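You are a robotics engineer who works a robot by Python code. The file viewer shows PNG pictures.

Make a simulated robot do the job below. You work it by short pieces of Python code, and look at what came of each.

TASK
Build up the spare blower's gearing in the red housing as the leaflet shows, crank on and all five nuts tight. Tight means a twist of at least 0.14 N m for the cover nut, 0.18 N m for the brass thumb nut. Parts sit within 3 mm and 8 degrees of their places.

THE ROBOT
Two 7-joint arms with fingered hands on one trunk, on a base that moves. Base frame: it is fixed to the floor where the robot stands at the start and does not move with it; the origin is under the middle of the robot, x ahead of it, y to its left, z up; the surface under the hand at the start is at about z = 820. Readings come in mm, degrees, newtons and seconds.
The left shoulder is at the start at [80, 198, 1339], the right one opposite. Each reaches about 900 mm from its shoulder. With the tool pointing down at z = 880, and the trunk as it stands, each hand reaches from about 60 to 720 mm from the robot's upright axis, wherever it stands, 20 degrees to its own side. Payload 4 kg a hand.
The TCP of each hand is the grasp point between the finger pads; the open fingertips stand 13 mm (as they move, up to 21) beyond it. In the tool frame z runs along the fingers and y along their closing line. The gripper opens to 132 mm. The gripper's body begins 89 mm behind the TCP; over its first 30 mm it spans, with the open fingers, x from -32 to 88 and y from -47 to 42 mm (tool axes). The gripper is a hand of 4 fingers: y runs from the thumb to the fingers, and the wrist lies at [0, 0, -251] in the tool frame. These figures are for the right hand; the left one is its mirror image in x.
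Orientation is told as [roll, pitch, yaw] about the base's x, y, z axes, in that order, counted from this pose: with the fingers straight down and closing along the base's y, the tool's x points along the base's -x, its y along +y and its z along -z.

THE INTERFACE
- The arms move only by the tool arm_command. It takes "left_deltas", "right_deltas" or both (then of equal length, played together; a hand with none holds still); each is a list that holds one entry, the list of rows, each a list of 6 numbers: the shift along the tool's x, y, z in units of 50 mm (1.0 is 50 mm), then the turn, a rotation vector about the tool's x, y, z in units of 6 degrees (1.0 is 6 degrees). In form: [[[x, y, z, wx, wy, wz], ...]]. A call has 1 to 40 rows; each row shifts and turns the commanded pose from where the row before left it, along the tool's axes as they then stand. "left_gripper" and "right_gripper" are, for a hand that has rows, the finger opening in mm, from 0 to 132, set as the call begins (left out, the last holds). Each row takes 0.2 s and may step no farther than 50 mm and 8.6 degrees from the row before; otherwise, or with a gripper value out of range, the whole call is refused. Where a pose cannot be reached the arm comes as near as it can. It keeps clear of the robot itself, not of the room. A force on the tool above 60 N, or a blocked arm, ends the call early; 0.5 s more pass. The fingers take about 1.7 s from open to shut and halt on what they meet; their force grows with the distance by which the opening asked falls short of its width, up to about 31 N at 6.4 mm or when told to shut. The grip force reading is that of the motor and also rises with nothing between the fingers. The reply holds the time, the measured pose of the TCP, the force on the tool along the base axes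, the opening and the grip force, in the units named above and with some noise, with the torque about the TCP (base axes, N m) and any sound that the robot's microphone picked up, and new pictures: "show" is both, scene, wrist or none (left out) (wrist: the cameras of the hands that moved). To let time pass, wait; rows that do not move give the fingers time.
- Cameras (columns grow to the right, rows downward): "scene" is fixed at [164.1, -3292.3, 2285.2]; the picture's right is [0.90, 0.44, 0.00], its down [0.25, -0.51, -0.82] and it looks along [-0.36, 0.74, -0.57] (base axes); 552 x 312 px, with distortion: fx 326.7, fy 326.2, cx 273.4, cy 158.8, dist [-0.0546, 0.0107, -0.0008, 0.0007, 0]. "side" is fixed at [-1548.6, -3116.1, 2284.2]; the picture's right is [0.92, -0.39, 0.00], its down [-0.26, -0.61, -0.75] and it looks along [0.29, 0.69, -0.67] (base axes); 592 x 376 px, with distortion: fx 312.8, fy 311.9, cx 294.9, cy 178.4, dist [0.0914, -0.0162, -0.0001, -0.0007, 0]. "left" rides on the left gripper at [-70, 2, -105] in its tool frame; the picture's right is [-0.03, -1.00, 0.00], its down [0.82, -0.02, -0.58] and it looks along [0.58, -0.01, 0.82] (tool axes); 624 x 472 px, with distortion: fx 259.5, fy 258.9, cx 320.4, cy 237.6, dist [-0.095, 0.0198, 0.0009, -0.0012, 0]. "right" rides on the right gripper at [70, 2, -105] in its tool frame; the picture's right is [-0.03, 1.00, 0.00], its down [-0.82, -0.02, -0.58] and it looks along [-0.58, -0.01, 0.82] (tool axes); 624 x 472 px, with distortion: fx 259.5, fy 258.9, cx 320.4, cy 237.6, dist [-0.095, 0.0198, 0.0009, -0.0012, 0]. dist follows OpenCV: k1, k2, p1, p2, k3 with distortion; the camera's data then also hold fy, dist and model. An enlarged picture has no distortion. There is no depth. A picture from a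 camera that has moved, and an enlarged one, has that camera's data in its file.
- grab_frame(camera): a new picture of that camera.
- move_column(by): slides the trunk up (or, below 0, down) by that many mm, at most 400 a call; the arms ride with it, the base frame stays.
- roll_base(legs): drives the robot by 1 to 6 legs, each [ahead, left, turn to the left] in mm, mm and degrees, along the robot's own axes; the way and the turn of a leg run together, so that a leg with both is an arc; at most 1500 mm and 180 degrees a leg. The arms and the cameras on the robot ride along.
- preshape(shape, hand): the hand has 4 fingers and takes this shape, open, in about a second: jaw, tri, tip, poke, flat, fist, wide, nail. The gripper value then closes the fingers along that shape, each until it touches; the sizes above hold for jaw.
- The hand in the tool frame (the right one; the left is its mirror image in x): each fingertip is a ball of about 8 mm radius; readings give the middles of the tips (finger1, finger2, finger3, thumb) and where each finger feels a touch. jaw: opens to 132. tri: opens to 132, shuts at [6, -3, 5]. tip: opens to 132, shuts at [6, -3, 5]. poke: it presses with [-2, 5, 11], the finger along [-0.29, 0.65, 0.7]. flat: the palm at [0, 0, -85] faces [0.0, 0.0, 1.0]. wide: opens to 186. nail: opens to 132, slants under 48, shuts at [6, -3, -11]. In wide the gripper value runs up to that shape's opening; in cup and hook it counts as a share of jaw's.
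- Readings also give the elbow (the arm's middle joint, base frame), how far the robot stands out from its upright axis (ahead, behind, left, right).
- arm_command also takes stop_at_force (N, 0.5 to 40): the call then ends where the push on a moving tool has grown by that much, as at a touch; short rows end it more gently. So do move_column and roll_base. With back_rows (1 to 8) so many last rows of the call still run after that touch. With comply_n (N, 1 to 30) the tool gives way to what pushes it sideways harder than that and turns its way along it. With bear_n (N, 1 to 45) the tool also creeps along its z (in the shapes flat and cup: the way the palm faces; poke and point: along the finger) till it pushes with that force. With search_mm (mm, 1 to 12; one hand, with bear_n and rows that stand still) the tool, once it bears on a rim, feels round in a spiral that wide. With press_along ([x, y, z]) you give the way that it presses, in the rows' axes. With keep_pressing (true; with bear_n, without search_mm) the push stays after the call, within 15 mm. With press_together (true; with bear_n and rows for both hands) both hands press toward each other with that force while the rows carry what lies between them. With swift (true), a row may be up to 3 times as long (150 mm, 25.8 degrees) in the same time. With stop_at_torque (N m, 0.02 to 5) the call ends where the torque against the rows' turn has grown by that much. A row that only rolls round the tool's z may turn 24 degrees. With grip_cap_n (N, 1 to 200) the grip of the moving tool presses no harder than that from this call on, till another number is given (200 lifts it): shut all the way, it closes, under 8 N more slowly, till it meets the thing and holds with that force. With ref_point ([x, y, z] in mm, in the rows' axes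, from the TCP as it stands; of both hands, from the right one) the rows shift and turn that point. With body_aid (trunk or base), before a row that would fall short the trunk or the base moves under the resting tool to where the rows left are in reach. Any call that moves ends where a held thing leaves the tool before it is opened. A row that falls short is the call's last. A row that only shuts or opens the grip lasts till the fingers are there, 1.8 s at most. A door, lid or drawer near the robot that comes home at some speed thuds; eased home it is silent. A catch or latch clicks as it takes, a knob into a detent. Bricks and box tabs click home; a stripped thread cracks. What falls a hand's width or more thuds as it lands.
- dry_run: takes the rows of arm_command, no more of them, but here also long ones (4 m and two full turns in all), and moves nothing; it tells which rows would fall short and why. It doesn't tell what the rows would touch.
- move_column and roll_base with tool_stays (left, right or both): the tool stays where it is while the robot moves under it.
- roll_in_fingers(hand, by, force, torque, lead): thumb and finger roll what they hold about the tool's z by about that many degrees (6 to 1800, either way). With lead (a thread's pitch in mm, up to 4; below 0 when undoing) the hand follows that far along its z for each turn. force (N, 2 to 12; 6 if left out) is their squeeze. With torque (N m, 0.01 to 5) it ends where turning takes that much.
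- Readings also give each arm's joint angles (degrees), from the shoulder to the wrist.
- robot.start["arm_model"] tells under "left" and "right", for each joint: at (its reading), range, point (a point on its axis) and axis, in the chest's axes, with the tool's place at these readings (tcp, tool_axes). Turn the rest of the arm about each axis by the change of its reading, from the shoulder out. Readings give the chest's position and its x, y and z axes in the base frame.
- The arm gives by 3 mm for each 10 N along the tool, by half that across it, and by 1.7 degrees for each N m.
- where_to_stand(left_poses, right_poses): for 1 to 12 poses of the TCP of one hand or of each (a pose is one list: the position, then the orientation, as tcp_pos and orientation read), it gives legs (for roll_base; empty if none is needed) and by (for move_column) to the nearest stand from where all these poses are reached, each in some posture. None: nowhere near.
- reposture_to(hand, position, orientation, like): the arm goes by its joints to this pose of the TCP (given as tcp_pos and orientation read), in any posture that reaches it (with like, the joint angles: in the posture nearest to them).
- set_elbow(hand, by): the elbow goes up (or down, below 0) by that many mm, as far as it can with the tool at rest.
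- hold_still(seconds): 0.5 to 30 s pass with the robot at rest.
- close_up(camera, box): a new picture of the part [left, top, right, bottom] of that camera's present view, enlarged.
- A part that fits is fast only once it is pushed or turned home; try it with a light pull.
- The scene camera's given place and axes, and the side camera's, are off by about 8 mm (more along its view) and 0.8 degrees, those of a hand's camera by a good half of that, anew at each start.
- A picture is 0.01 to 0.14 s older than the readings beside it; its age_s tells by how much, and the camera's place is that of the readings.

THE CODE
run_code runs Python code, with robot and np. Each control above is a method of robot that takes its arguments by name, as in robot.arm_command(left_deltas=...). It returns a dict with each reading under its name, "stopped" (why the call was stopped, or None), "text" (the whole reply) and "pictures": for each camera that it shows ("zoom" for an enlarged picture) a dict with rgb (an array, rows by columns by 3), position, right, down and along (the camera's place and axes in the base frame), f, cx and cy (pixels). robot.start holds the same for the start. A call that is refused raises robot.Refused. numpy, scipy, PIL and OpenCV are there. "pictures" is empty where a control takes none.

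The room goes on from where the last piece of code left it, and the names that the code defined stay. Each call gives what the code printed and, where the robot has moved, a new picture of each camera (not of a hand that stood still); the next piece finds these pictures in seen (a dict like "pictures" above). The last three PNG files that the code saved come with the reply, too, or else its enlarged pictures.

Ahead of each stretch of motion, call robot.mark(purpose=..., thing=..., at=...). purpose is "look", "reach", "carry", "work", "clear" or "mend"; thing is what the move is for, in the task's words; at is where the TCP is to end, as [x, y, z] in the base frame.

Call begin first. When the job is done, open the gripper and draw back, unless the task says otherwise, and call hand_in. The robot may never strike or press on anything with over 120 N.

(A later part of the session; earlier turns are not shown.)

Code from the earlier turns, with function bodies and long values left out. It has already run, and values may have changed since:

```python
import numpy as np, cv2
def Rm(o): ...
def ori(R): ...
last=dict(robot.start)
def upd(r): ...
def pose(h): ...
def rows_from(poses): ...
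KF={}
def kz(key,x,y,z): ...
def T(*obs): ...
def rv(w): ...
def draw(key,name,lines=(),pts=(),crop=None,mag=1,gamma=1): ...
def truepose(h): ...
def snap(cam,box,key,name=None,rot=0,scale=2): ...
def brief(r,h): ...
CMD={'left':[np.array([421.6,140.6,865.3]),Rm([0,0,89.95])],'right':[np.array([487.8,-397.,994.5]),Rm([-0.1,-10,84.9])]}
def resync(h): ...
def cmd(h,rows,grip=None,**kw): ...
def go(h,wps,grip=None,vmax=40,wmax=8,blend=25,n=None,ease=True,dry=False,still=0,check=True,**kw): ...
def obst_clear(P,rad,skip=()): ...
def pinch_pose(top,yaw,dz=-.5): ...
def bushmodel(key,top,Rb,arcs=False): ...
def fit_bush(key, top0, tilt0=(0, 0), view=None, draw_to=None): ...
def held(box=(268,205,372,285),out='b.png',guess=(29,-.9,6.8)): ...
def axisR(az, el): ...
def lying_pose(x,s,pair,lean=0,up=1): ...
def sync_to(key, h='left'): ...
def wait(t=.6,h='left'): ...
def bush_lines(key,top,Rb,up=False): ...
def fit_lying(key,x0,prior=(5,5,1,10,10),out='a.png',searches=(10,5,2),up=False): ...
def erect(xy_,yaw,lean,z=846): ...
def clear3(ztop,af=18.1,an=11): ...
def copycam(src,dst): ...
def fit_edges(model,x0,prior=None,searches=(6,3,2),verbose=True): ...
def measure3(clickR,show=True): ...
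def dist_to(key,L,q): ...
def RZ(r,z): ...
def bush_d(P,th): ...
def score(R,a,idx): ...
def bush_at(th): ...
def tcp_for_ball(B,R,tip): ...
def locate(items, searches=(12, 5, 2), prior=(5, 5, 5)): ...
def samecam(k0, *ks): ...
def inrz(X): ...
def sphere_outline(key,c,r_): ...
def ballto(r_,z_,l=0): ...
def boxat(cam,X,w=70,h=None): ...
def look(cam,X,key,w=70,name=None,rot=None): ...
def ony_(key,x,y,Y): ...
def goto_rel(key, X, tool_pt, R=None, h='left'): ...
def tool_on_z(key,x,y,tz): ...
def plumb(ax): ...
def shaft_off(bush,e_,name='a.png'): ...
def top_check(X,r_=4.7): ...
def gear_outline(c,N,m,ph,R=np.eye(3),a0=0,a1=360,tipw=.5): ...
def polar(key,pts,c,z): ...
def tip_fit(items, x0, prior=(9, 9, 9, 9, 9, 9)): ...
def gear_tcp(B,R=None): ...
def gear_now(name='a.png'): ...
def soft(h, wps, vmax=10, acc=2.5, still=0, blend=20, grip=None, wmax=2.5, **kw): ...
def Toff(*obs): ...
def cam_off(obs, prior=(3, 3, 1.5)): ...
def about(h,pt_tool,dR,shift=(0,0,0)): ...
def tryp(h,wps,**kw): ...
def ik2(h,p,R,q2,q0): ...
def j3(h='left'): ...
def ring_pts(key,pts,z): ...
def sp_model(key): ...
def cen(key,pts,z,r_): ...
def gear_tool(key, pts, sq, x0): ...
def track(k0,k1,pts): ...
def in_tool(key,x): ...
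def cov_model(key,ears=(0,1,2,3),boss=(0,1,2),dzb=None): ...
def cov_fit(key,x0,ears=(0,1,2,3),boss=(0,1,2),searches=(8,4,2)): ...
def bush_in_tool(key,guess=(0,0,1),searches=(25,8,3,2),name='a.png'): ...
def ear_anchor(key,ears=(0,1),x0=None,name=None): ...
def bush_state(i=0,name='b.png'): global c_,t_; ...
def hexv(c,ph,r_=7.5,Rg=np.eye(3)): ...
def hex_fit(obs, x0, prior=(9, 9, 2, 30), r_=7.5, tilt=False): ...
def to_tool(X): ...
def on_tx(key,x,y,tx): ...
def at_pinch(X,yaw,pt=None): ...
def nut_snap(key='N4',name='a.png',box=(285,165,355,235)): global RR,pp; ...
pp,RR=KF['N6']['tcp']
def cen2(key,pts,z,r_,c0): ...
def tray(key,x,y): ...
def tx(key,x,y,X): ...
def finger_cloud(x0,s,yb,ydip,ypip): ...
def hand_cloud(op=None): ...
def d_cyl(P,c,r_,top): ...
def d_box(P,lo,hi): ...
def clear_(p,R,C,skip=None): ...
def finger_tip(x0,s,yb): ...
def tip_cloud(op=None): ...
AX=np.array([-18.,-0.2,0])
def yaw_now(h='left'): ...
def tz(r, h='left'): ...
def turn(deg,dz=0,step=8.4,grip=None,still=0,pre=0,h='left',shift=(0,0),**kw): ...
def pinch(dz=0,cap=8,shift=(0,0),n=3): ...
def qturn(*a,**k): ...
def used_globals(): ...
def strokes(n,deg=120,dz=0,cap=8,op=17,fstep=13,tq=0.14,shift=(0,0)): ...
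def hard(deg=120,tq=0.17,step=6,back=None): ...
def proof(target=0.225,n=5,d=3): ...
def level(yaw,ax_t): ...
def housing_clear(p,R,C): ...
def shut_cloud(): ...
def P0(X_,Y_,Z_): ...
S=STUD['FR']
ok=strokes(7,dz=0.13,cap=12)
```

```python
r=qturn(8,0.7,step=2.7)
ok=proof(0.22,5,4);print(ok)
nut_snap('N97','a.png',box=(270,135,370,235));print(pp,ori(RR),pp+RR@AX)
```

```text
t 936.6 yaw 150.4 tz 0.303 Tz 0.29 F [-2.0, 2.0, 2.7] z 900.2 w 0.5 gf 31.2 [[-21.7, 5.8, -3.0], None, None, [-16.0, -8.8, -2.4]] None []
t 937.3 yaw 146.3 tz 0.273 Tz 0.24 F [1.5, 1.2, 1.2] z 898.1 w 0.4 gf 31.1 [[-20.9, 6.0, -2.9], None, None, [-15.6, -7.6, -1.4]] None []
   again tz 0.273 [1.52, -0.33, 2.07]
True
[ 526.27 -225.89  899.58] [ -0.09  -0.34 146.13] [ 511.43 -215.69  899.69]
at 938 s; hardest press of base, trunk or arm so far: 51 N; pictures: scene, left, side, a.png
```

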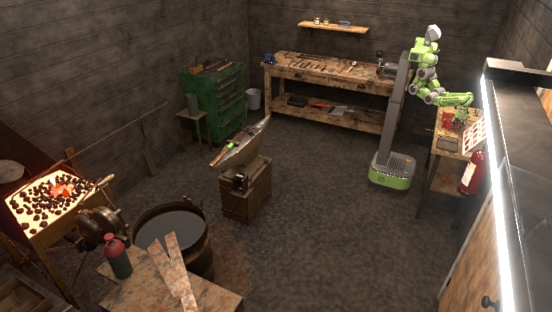

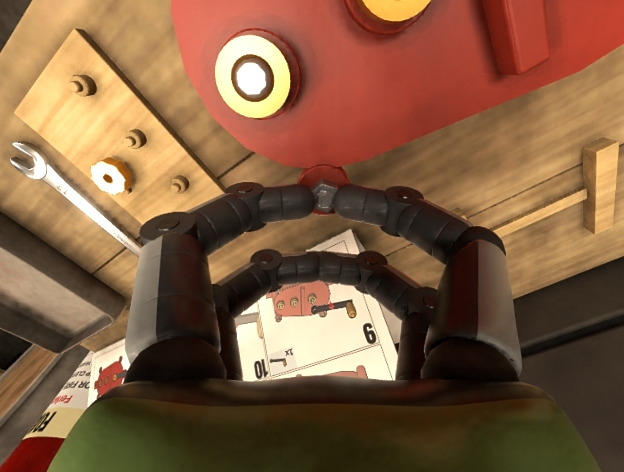

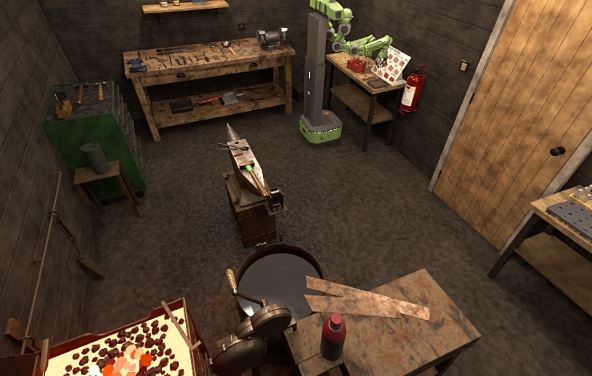

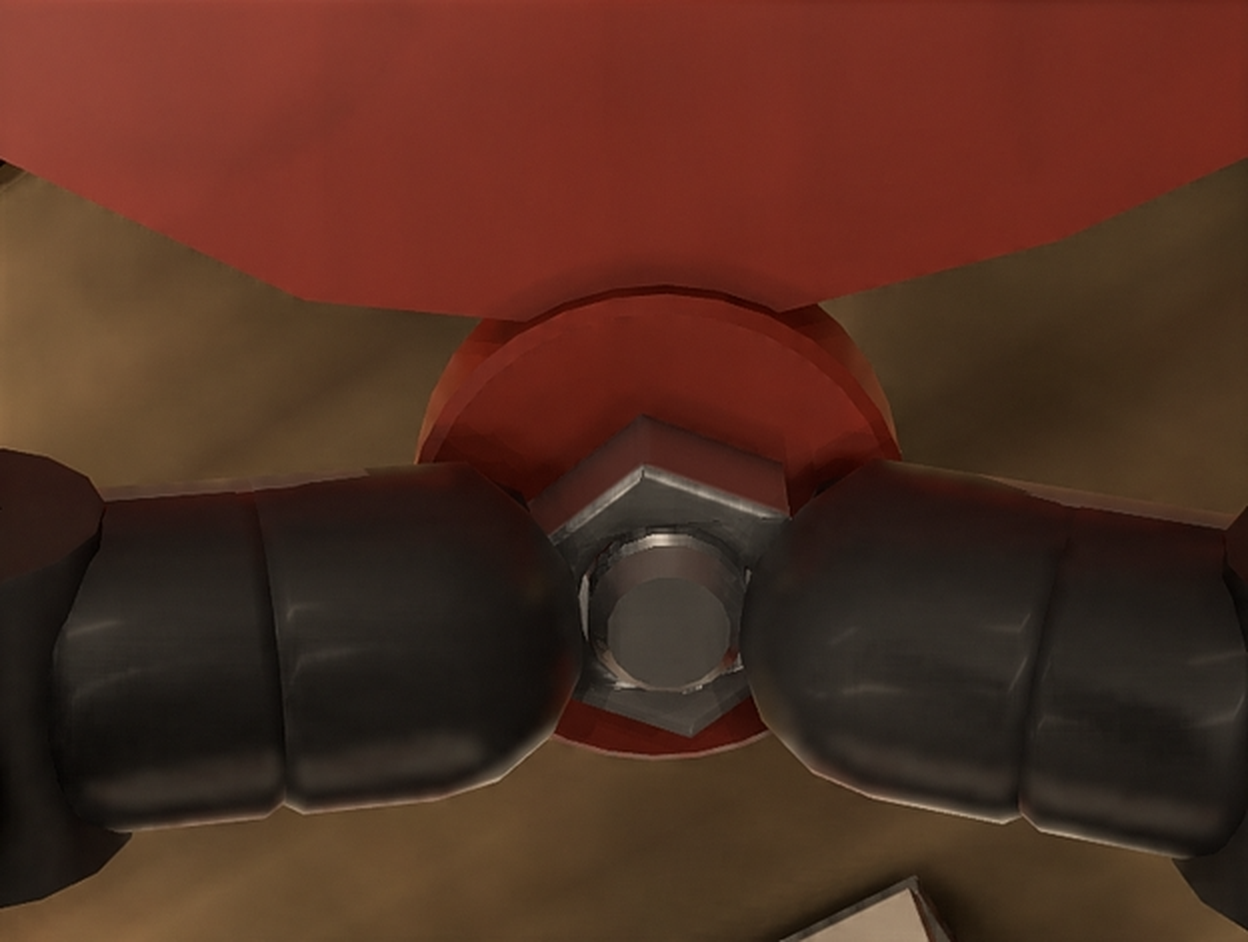

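```python
print([k for k in KF if k.startswith(('CR','TN','L'))])
draw('CR1','a.png');draw('CR2','b.png')
for k in('CR1','CR2'): print(k,KF[k]['position'],KF[k]['along'],KF[k]['rot'])
snap('left',[250,262,400,380],'LF9','c.png',rot=180)
```

```text
['L0', 'L1', 'L2', 'Lf', 'L3', 'L4', 'Lg', 'L5', 'L6', 'La', 'Lb', 'Lc', 'Ld', 'L7', 'L8', 'Lcg', 'Lpin', 'L9', 'L10', 'Lfar', 'L11', 'L12', 'L13', 'L14', 'L15', 'Lsh', 'L16', 'L17', 'L18', 'L19', 'L20', 'Lk', 'Le', 'Lv', 'CR1', 'CR2', 'L21', 'TN1']
CR1 [697.31 401.32 983.12] [ 0.02 -0.59 -0.81] 0
CR2 [699.41 399.61 959.72] [ 0.02 -0.59 -0.81] 0
at 938 s; hardest press of base, trunk or arm so far: 51 N; pictures: a.png, b.png, c.png
```

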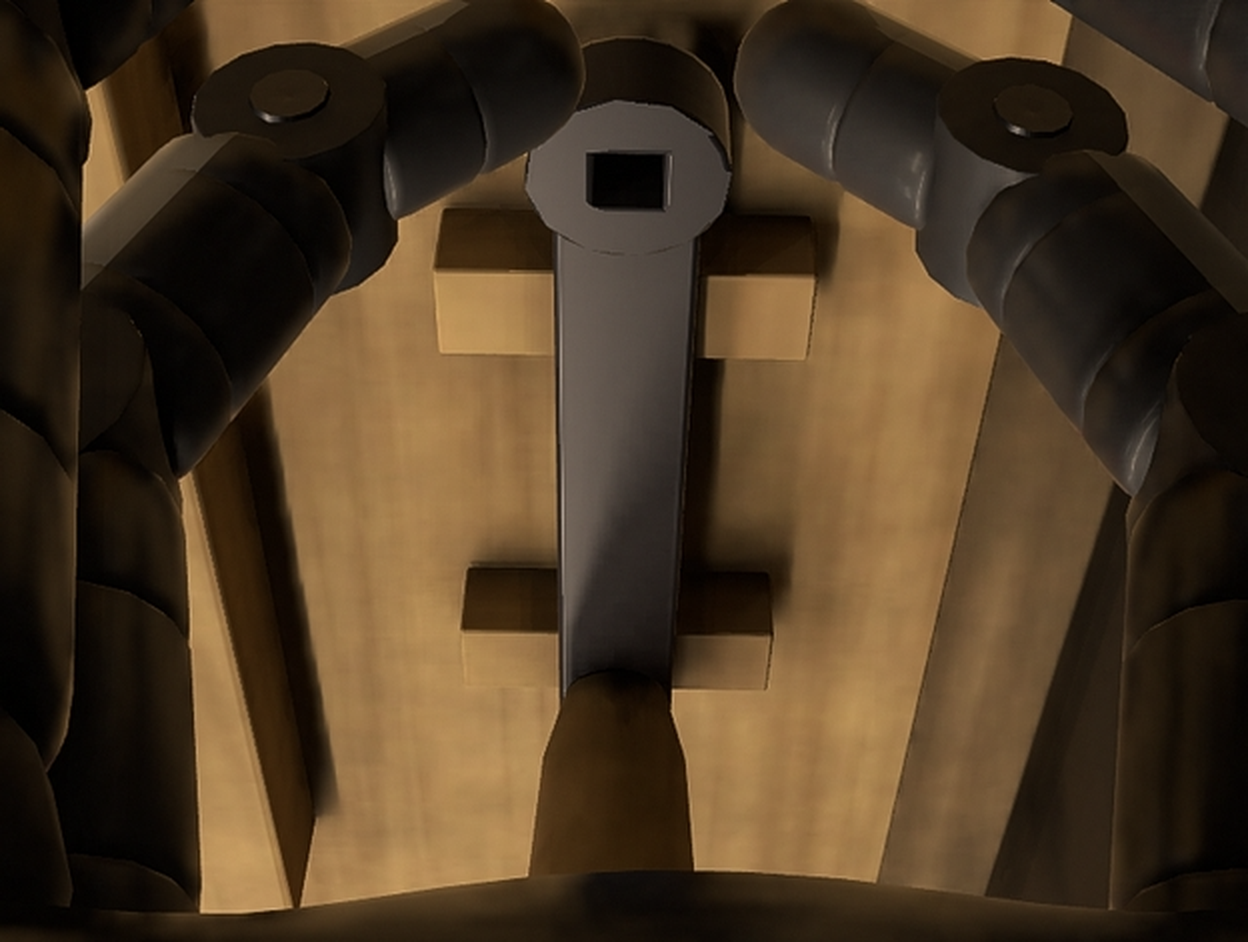

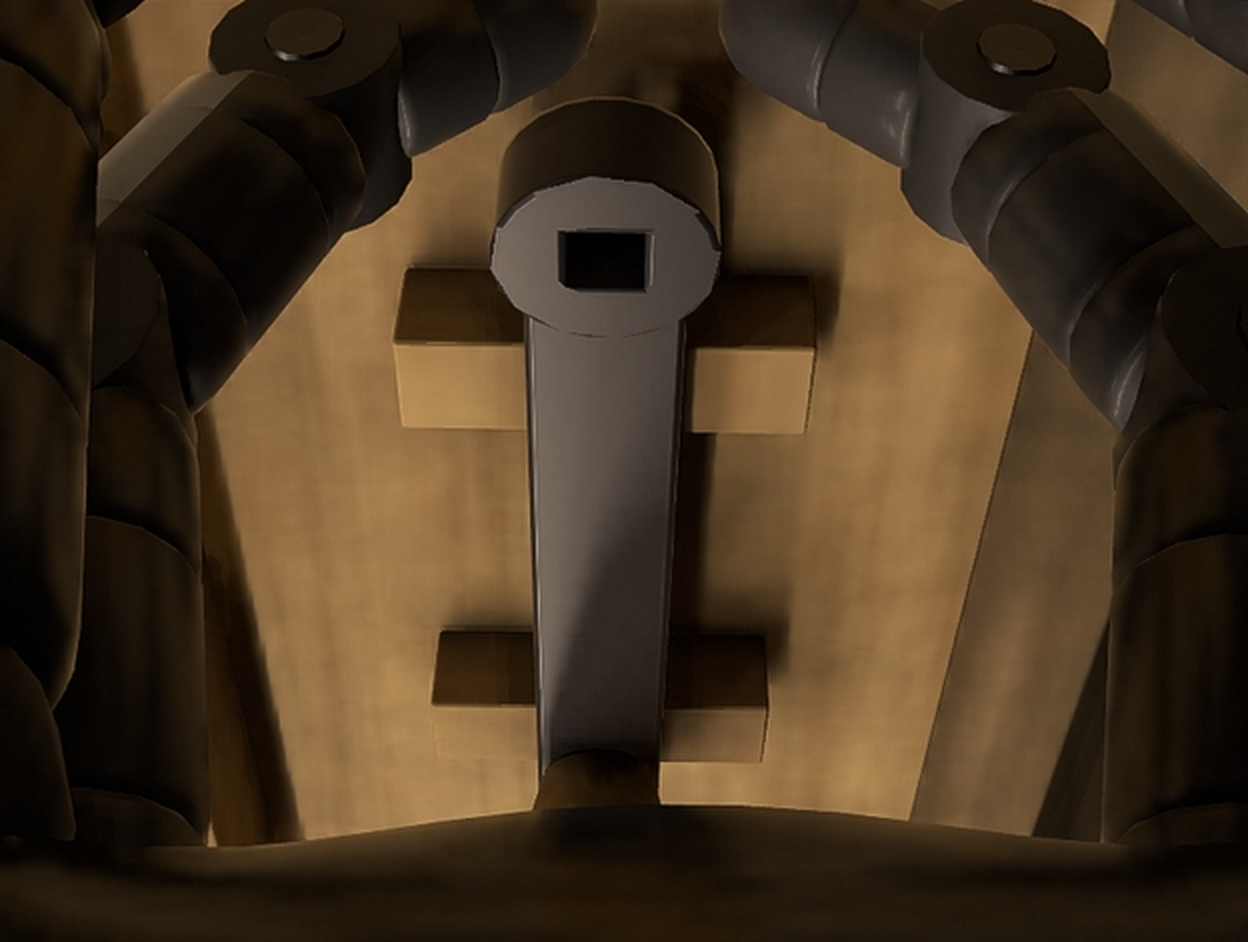

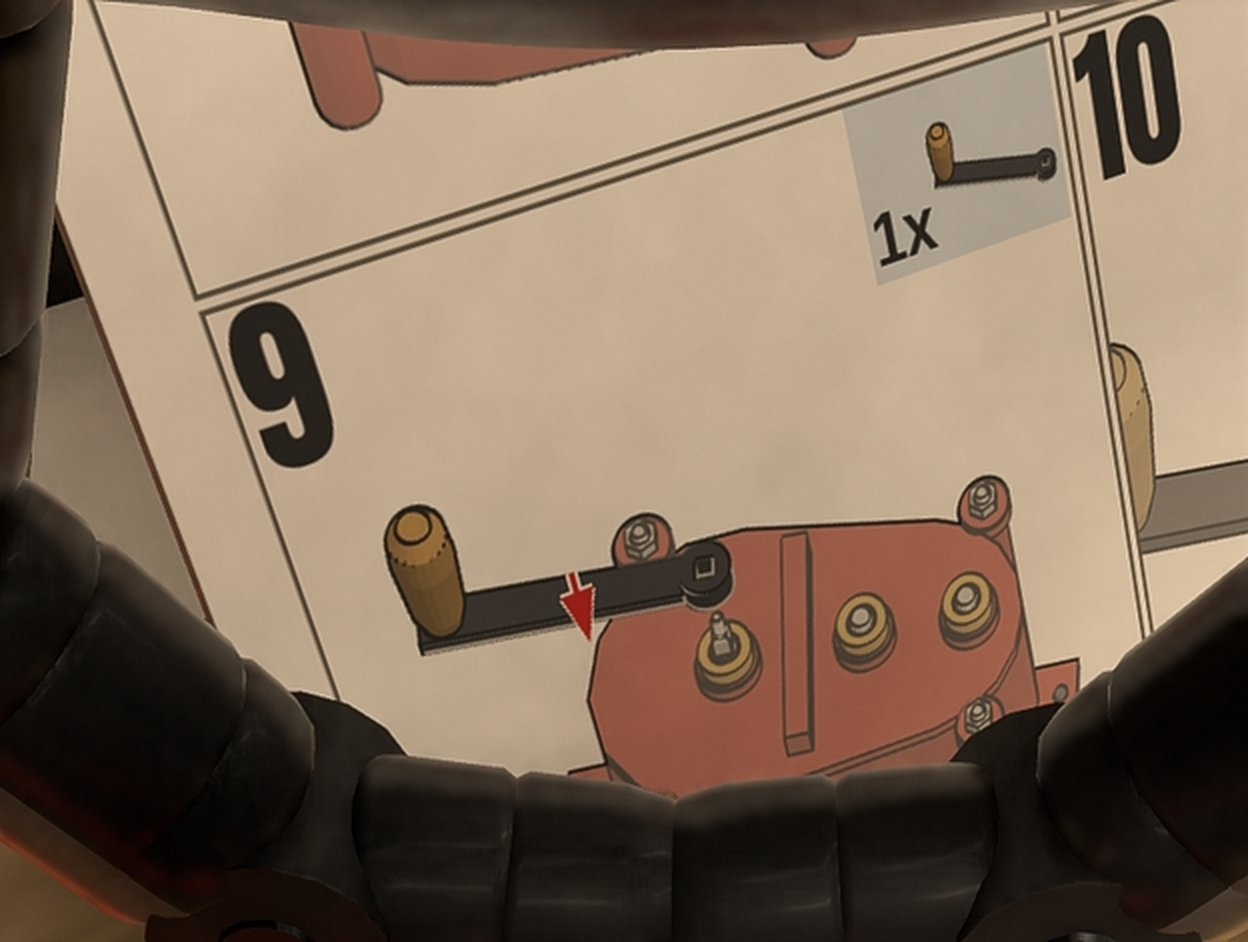

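```python
pairs={'holeNL':((586,150),(559,229)),'holeNR':((672,152),(655,230)),'holeFL':((586,209),(559,291)),'holeFR':((670,212),(654,292)),
'rest1 topNL':((433,267),(393,341)),'rest1 topNR':((818,274),(816,347)),'rest1 topFL':((441,353),(402,427)),'rest1 botNL':((443,209),(406,268)),
'rest2 topNL':((461,630),(431,703)),'rest2 topNR':((774,636),(769,708)),'rest2 botNL':((469,566),(441,630)),'rest2 topFR':((768,690),(762,761)),
'hubbotN':((645,37),(612,98)),'hubtopN':((630,100),(606,177)),'hubtopF':((626,254),(604,337))}
for n,(a,b) in pairs.items(): print(n,T(('CR1',*a),('CR2',*b)))
for z in(841,844,847):
    print(z,kz('CR2',606,260,z),kz('CR1',628,181,z),kz('CR2',491,258,z),kz('CR2',721,258,z),kz('CR2',526,330,z),kz('CR2',686,330,z),kz('CR2',538,760,z),kz('CR2',664,760,z))
print(last['left_joints'] if 'left_joints' in last else [k for k in last])
```

```text
holeNL (array([693.12, 282.9 , 847.3 ]), [0.07, 0.07])
holeNR (array([702.99, 282.17, 846.56]), [0.05, 0.05])
holeFL (array([693.1 , 274.45, 848.09]), [0.03, 0.03])
holeFR (array([703.1 , 272.51, 846.33]), [0.09, 0.09])
rest1 topNL (array([673.09, 255.29, 838.97]), [0.04, 0.04])
rest1 topNR (array([722.86, 254.65, 838.6 ]), [0.06, 0.06])
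rest1 topFL (array([672.91, 237.78, 837.86]), [0.1, 0.1])
rest1 botNL (array([672.65, 251.97, 824.59]), [0.01, 0.01])
rest2 topNL (array([672.36, 170.6 , 836.79]), [0.05, 0.05])
rest2 topNR (array([723.3 , 169.07, 836.36]), [0.04, 0.04])
rest2 botNL (array([672.81, 172.46, 826.21]), [0.01, 0.01])
rest2 topFR (array([723.33, 153.28, 836.46]), [0.09, 0.09])
hubbotN (array([698.98, 292.68, 838.31]), [0.63, 0.63])
hubtopN (array([697.96, 290.8 , 847.78]), [0.01, 0.01])
hubtopF (array([697.88, 266.96, 847.85]), [0.02, 0.02])
841 [697.95 271.6  841.  ] [697.96 272.54 841.  ] [685.32 271.68 841.  ] [710.59 272.15 841.  ] [688.89 259.87 841.  ] [707.18 260.21 841.  ] [688.43 162.25 841.  ] [707.49 162.49 841.  ]
844 [697.99 274.83 844.  ] [697.94 275.26 844.  ] [685.68 274.91 844.  ] [710.31 275.38 844.  ] [689.15 263.4  844.  ] [706.99 263.73 844.  ] [688.7  168.25 844.  ] [707.28 168.48 844.  ]
847 [698.02 278.07 847.  ] [697.93 277.98 847.  ] [686.03 278.14 847.  ] [710.03 278.6  847.  ] [689.42 266.94 847.  ] [706.79 267.25 847.  ] [688.98 174.24 847.  ] [707.08 174.47 847.  ]
['stopped', 'text', 't', 'left_tcp_pos', 'left_orientation', 'left_wrist_force', 'left_ft_torque', 'left_width', 'left_finger_force', 'left_shape', 'left_fingertips', 'left_joint angles', 'left_elbow', 'right_tcp_pos', 'right_orientation', 'right_wrist_force', 'right_ft_torque', 'right_width', 'right_finger_force', 'right_shape', 'right_fingertips', 'right_joint angles', 'right_elbow', 'trunk travel left (down, up)', 'robot x, y, heading', 'stands out', 'chest position', 'chest axes', 'pictures', 'arm_model', 'right hand out of reach, approached as far as the arm can', "right joints allow a turn about the tool's z of", "left joints allow a turn about the tool's z of", 'left_mean force', 'right_mean force',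 'stopped in row 7 (left hand)', 'left_touch', 'stopped in row 6 (left hand)', 'stopped in row 8 (left hand)', 'stopped in row 9 (left hand)', 'stopped in row 5 (left hand)', 'stopped in row 4 (left hand)', 'left hand out of reach, approached as far as the arm can', 'stops so far', 'stopped in row 2 (left hand)', 'the left upper arm leant on something, up to 39 N', 'stopped (right hand)', 'the left upper arm leant on something, up to 51 N', 'hardest press of base, trunk or arm so far', 'cut short', 'the left upper arm leant on something, up to 24 N', 'stopped in row 1 (left hand)', 'stopped in row 11 (left hand)', 'fingers rolled', 'strokes', 'stopped in row 21 (left hand)', 'stopped in row 16 (left hand)', 'stopped in row 3 (left hand)', 'stopped in row 24 (left hand)']
at 938 s; hardest press of base, trunk or arm so far: 51 N; pictures: none, as the robot has not moved
```

```python
p0=CMD['left'][0].copy();print(p0)
W=[(p0+[0,0,30],None),([540,-190,965],[0,0,135]),([690,200,950],[0,0,90]),([698,208,847.3],[0,0,90])]
print(tryp('left',W))
W2=W+[([698,208,900],[0,0,90]),([600,130,965],[0,0,180]),([458,-22,965],[0,0,270]),([458,-22,925],[0,0,270])]
def trl(h,wps,blend=0):
    # long rows: one per waypoint
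    Q=[CMD[h]]+[(np.array(p,float),None if o is None else (np.array(o) if np.shape(o)==(3,3) else Rm(o))) for p,o in wps]
    for i in range(1,len(Q)):
        if Q[i][1] is None: Q[i]=(Q[i][0],Q[i-1][1])
    r=robot.dry_run(**{h+'_deltas':[rows_from(Q)]});return r['text'].split('\n')[0][:400]
print(trl('left',W2))
for t in(30,40,50,60):
    Rh=rv([-t,0,0])@Rm([0,0,270]);print(t,Rh[:,2],trl('left',W2+[([458,18,958],Rh)]))
```

```text
[ 526.07 -226.72  895.98]
(15, 'every row is in reach')
every row is in reach
30 [ 0.   -0.5  -0.87] every row is in reach
40 [ 0.   -0.64 -0.77] every row is in reach
50 [ 0.   -0.77 -0.64] every row is in reach
60 [ 0.   -0.87 -0.5 ] left hand would fall short: row 9 (row 9: joint 5, 6 at its end (1 is at the shoulder); short by 2.0 mm and 3.0 degrees; another posture of the arm reaches the last pose; with body_aid the robot looks for a place from which the rows are in reach)
at 938 s; hardest press of base, trunk or arm so far: 51 N; pictures: scene, side
```

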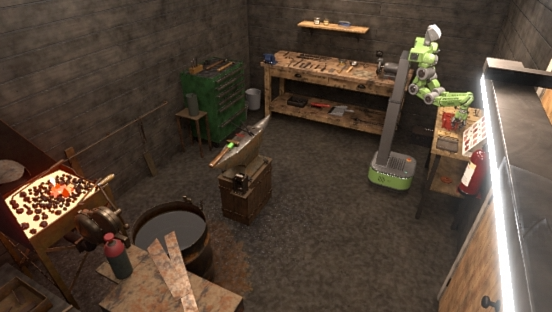

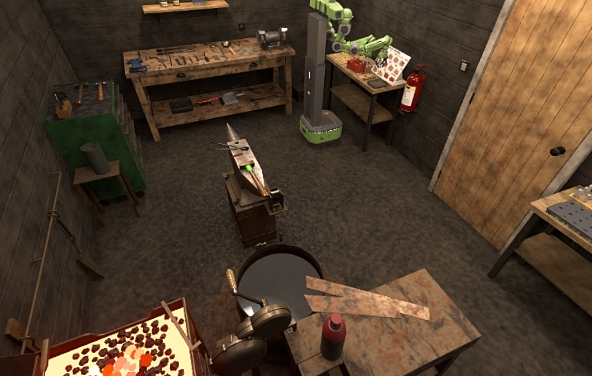

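```python
robot.mark(purpose='clear',thing='fourth hex nut',at=[540,-120,968])
r=cmd('left',[[0.]*6],grip=21)
p0=CMD['left'][0].copy()
r=go('left',[(p0+[0,0,36],None),([540,-120,965],[0,0,112])],vmax=30,blend=16)
robot.mark(purpose='reach',thing='crank',at=[698,208,847])
r=upd(robot.preshape(shape='jaw',hand='left'));brief(r,'left');resync('left');print(CMD['left'][0],truepose('left')[0])
look('right',[S[0],S[1],905],'R67',26,'a.png')
look('right',[458.2,-92.6,925],'R68',26,'b.png')
look('left',[458.2,-92.6,922],'SH1',36,'c.png')
```

```text
t 939.2 stop: None | left [527.1, -227.0, 900.0] [0.1, -0.2, 145.6] F [0.0, 0.0, -0.3] T [0.01, 0.01, 0.01] w 21.3 gf 0.1
   > left_mean force: [0.78, -0.31, 1.19]
   > right_mean force: [0.1, -0.02, 0.04]
   > hardest press of base, trunk or arm so far: 51 N
   > stops so far: 4
   cmd [ 526.07 -226.72  895.98] [  0.   0. 146.] cam [ 525.47 -226.64  900.35] tips [[-17.8, 18.9, -10.6], [17.9, 17.7, -11.3], [17.7, -17.6, -10.5], [-18.5, -18.8, -11.6]]
t 941.1 stop: None | left [541.8, -120.2, 969.1] [0.3, -0.2, 111.8] F [0.9, -0.5, -0.1] T [0.0, 0.0, 0.0] w 21.4 gf 0.1
   > hardest press of base, trunk or arm so far: 51 N
   > stops so far: 4
   cmd [ 540. -120.  965.] [  0.   0. 112.] cam [ 542.   -120.13  967.29] tips [[-17.8, 18.9, -10.6], [17.9, 17.7, -11.3], [17.7, -17.6, -10.5], [-18.5, -18.8, -11.6]]
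t 942.0 stop: None | left [541.9, -120.6, 969.1] [0.2, -0.2, 111.9] F [-0.3, 0.1, 0.5] T [0.0, 0.02, -0.01] w 126.3 gf 0.1
   > hardest press of base, trunk or arm so far: 51 N
   > stops so far: 4
[ 541.84 -120.66  968.74] [ 541.71 -120.8   967.89]
at 942 s; hardest press of base, trunk or arm so far: 51 N; pictures: scene, left, side, a.png, b.png, c.png
```

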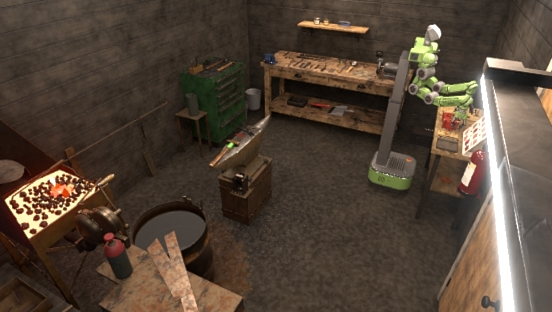

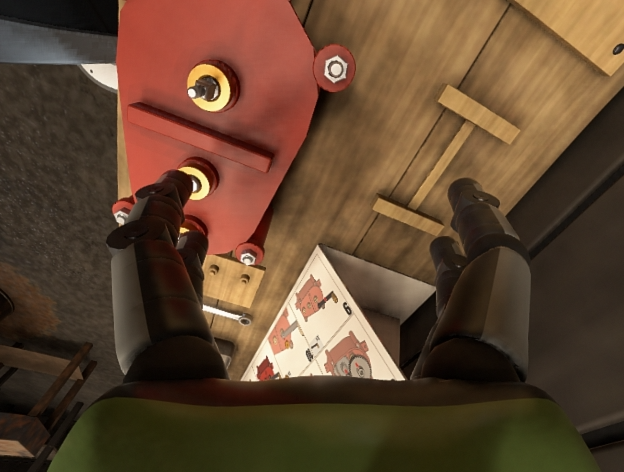

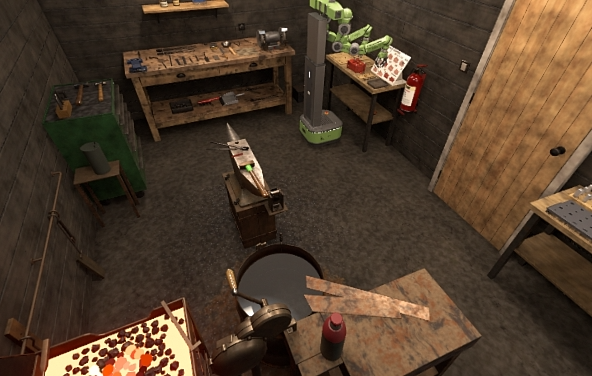

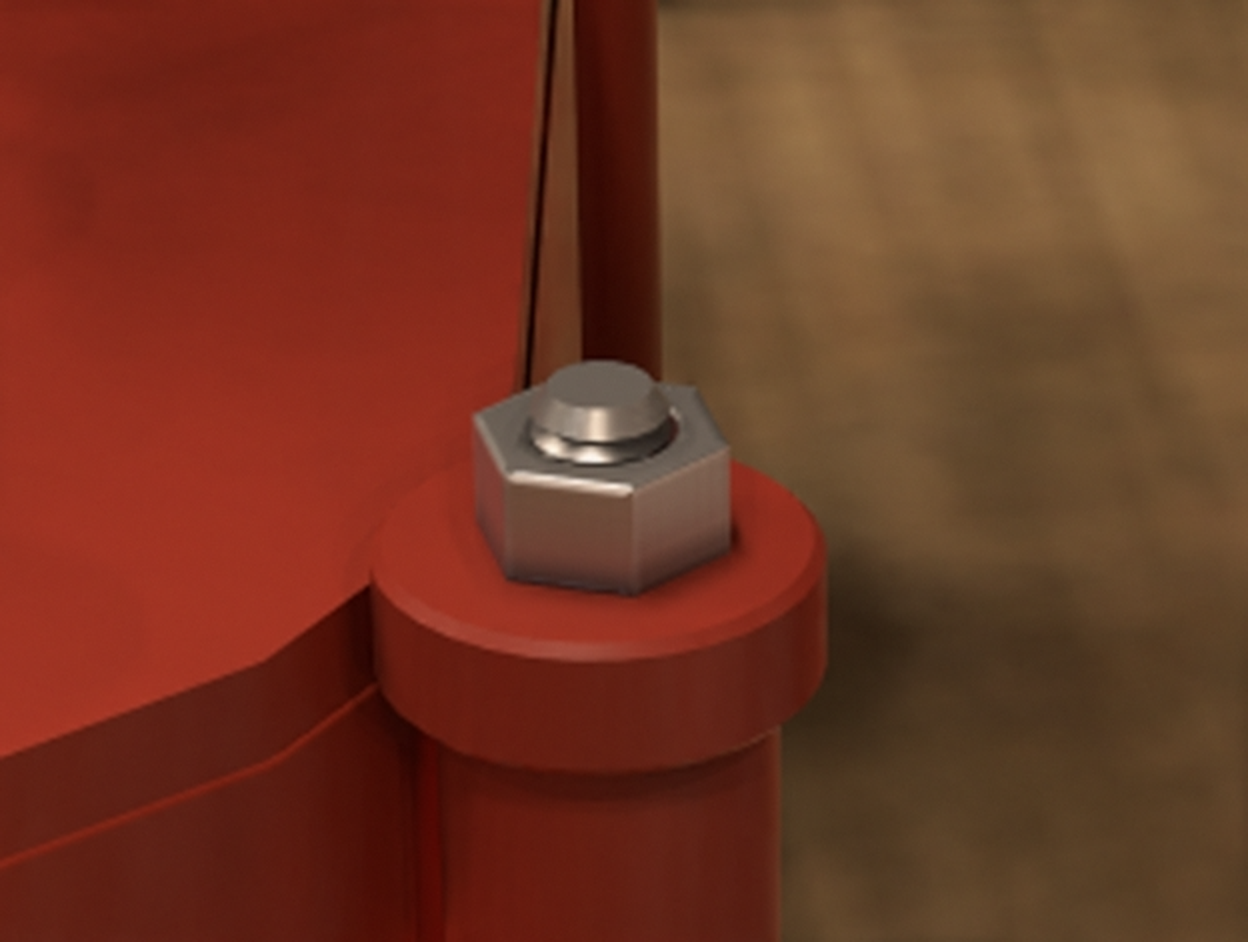

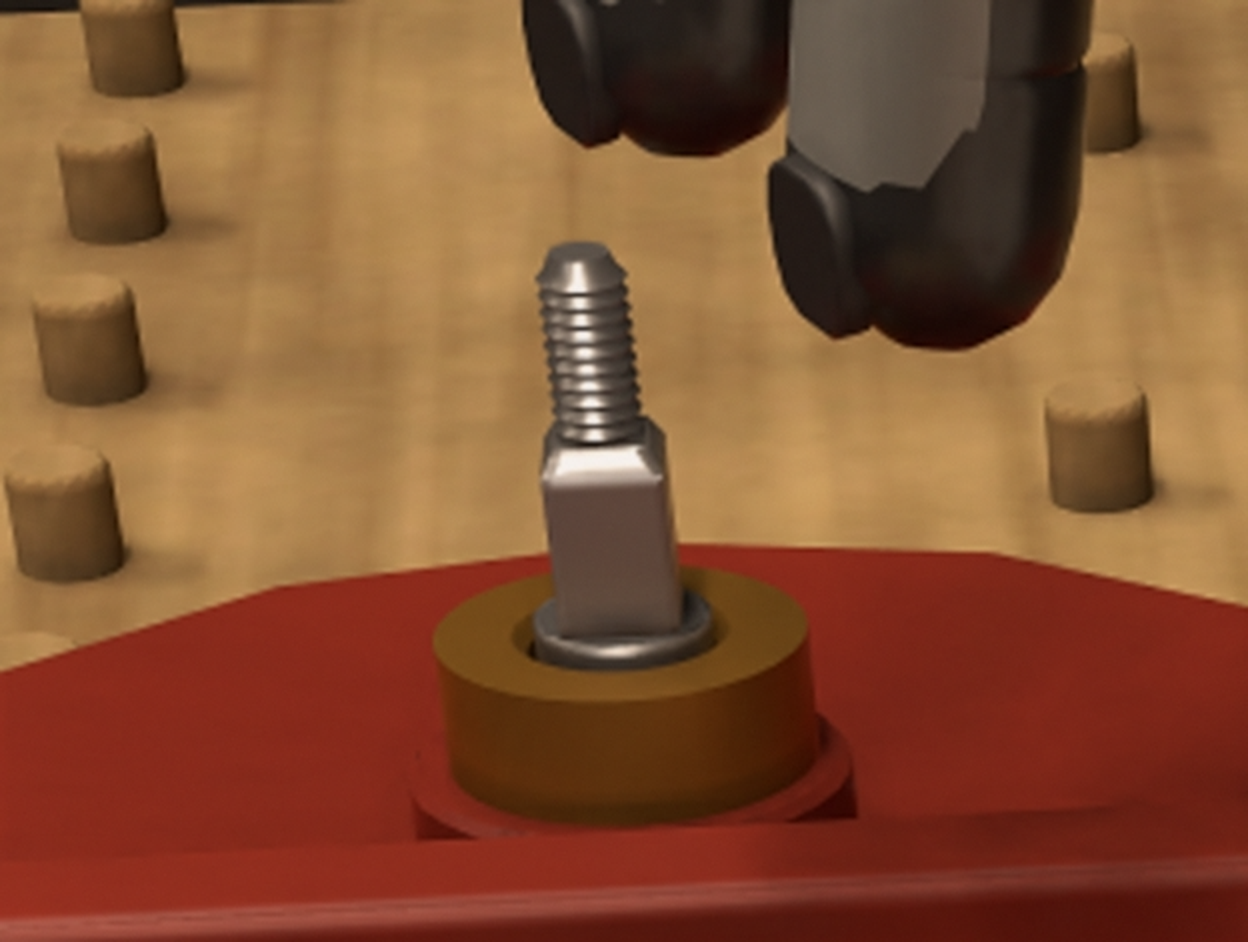

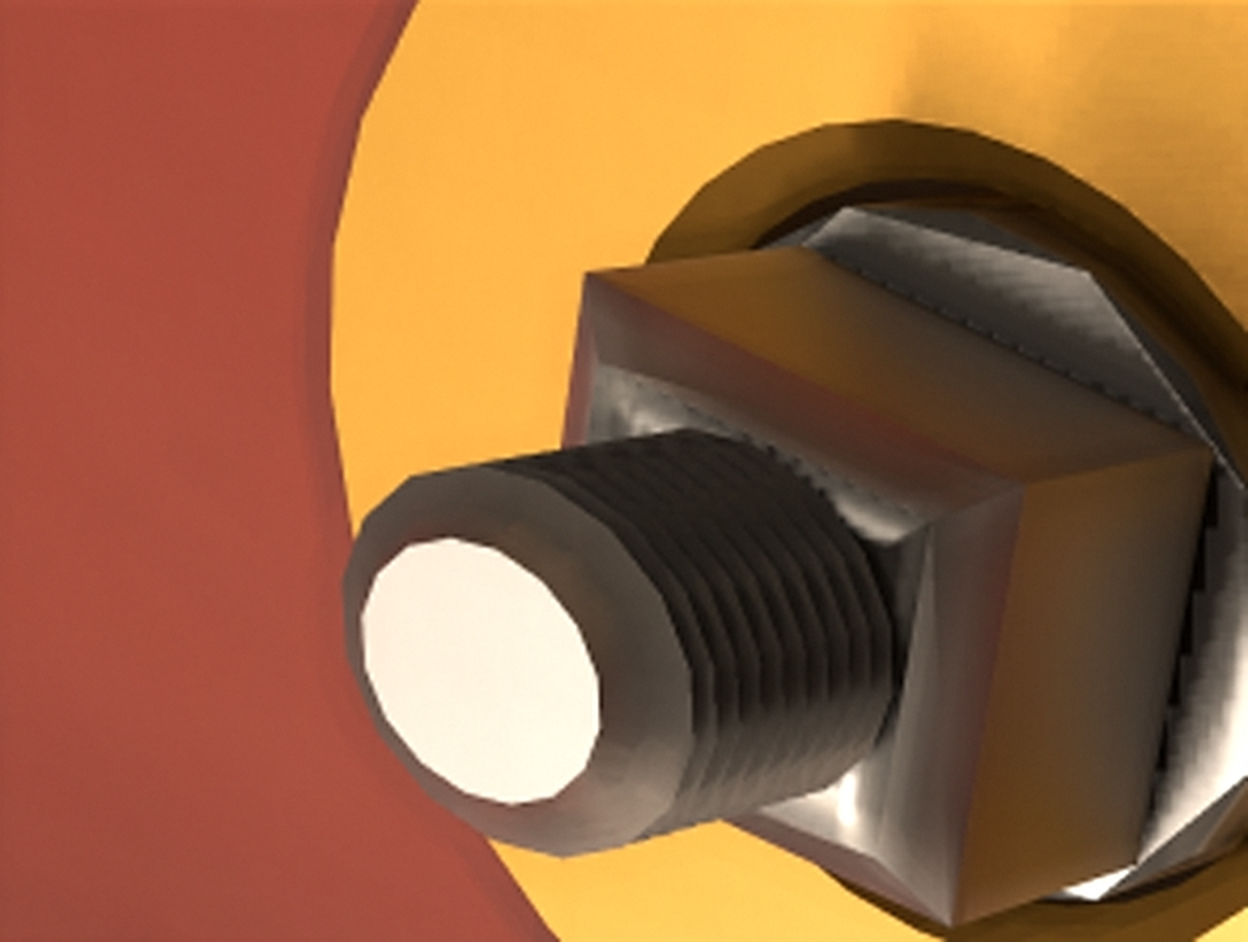

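```python
top=T(('SH1',481,670),('R68',579,251));print('tip',top)
C=[kz('SH1',*q,924.6) for q in[(585,272),(1025,487),(953,930)]];print(C)
for a,b in((0,1),(1,2)): d=C[b]-C[a];print(np.linalg.norm(d),np.degrees(np.arctan2(d[1],d[0])))
print('centre',(C[0]+C[2])/2)
for n,q in(('taper start',(603,487)),('sq top',(600,448)),('journal front',(622,635))): print(n,ony_('R68',*q,-96.6))
robot.mark(purpose='reach',thing='crank',at=[698,208,847])
r=go('left',[([620,40,965],[0,0,98]),([696,208,950],[0,0,90]),([697,208,900],[0,0,90])],grip=42,vmax=42,blend=22,still=1)
snap('left',[160,0,480,380],'CR3','a.png');print(KF['CR3']['tcp'][0],ori(KF['CR3']['tcp'][1]))
```

```text
tip (array([458.52, -91.92, 937.73]), [0.63, 0.63])
[array([455.26, -88.07, 924.6 ]), array([463.14, -88.32, 924.6 ]), array([463.01, -96.24, 924.6 ])]
7.889116535560482 -1.826813680104594
7.922687109646935 -90.95721432607515
centre [459.13 -92.15 924.6 ]
taper start [457.93 -96.6  925.07]
sq top [458.03 -96.6  927.47]
journal front [458.07 -96.6  915.76]
t 945.3 stop: None | left [698.9, 207.2, 898.2] [-0.1, 0.1, 90.0] F [-0.6, 0.7, 0.8] T [-0.02, -0.03, 0.01] w 42.1 gf 0.0
   > hardest press of base, trunk or arm so far: 51 N
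   > stops so far: 4
   cmd [697. 208. 900.] [ 0.  0. 90.] cam [698.27 207.15 898.47] tips [[-18.1, 28.8, 5.9], [17.7, 29.2, 5.7], [18.0, -29.1, 5.6], [-18.3, -29.8, 4.9]]
[698.27 207.15 898.47] [-0.01  0.06 89.98]
at 945 s; hardest press of base, trunk or arm so far: 51 N; pictures: scene, left, side, a.png
```

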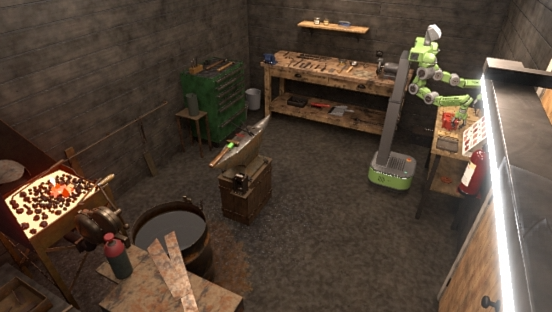

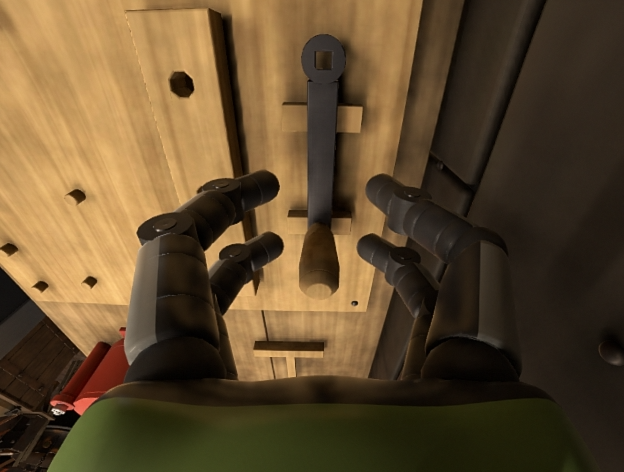

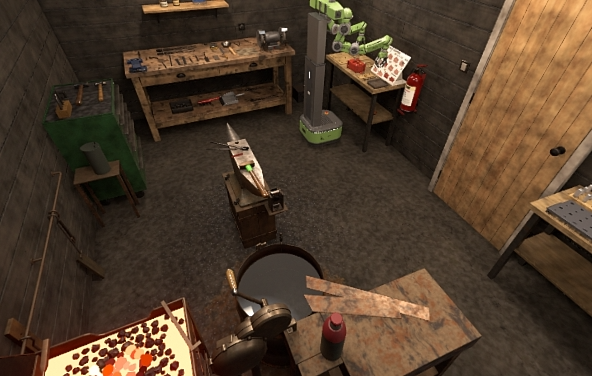

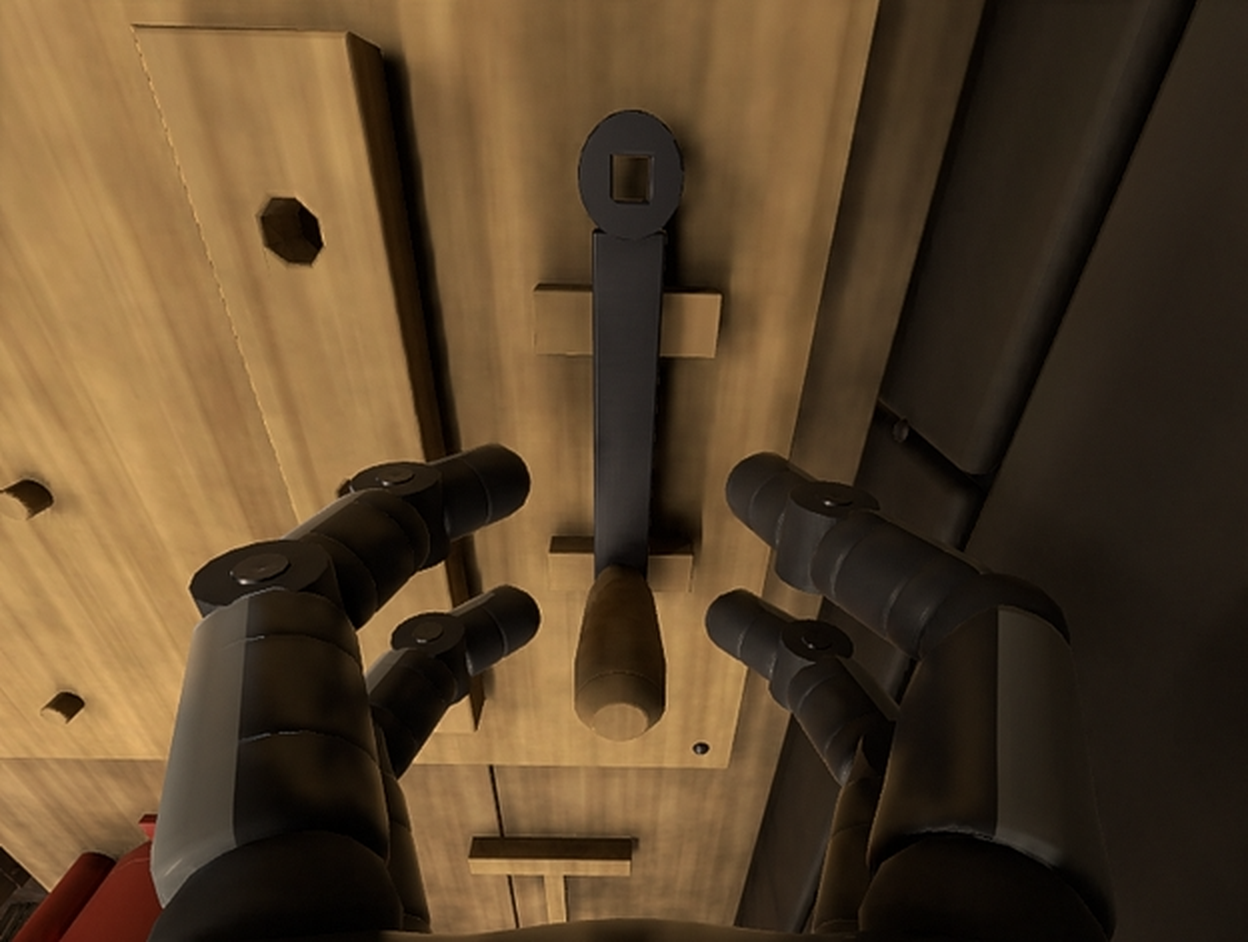

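```python
for n,a,b in(('hole',(632,179),(606,260)),('rest1 NL',(534,291),(393,341)),('rest1 NR',(722,294),(816,347)),('rest1 FL',(535,354),(402,427)),('rest2 NL',(549,553),(431,703)),('rest2 NR',(693,556),(769,708)),('rest2 botNL',(552,537),(441,630))):
    print(n,T(('CR3',*a),('CR2',*b)))
for q in((592,240),(666,240),(594,560),(649,560),(579,175),(685,175)): print(q,kz('CR3',*q,847))
print('knob top',ony_('CR3',620,721,165),ony_('CR3',620,721,160),ony_('CR3',574,700,163),ony_('CR3',666,700,163),'base',kz('CR3',620,566,847))
```

```text
hole (array([698.27, 278.83, 847.71]), [0.23, 0.23])
rest1 NL (array([673.38, 254.49, 838.3 ]), [0.4, 0.4])
rest1 NR (array([722.85, 254.81, 838.74]), [0.08, 0.08])
rest1 FL (array([673.02, 238.94, 838.7 ]), [0.02, 0.02])
rest2 NL (array([673.15, 174.82, 839.03]), [0.34, 0.34])
rest2 NR (array([722.64, 174.67, 839.35]), [0.05, 0.05])
rest2 botNL (array([673.2 , 174.26, 827.26]), [0.19, 0.19])
(592, 240) [689.38 266.87 847.  ]
(666, 240) [706.93 267.23 847.  ]
(594, 560) [689.09 177.3  847.  ]
(649, 560) [707.09 177.62 847.  ]
(579, 175) [686.59 279.3  847.  ]
(685, 175) [710.4  279.79 847.  ]
knob top [697.76 165.   905.36] [697.85 160.   900.83] [685.21 163.   896.12] [710.46 163.   895.75] base [697.64 175.12 847.  ]
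at 945 s; hardest press of base, trunk or arm so far: 51 N; pictures: none, as the robot has not moved
```

```python
g=goto_rel('CR3',[698.1,208.7,847.4],[0,0,0]);print(g)
r=soft('left',[(g,None)],vmax=12,acc=3,grip=32,still=1)
print(r.get('left_touch'))
tp=truepose('left')[0];d=np.array([698.1,208.7,847.4])-tp;print(d)
snap('left',[160,0,480,380],'CR4','a.png')
```

```text
[696.83 209.55 848.93]
t 947.3 stop: None | left [698.1, 208.5, 846.9] [0.0, 0.2, 90.0] F [0.3, -0.4, 0.5] T [0.01, -0.02, -0.01] w 31.8 gf 0.0
   > hardest press of base, trunk or arm so far: 51 N
   > stops so far: 4
   cmd [696.83 209.55 848.93] [ 0.  0. 90.] cam [697.44 210.48 846.66] tips [[-17.8, 24.6, 5.1], [18.2, 23.5, 5.4], [18.1, -24.2, 4.9], [-17.9, -22.8, 4.2]]
None
[ 0.66 -1.78  0.74]
at 947 s; hardest press of base, trunk or arm so far: 51 N; pictures: scene, left, side, a.png
```

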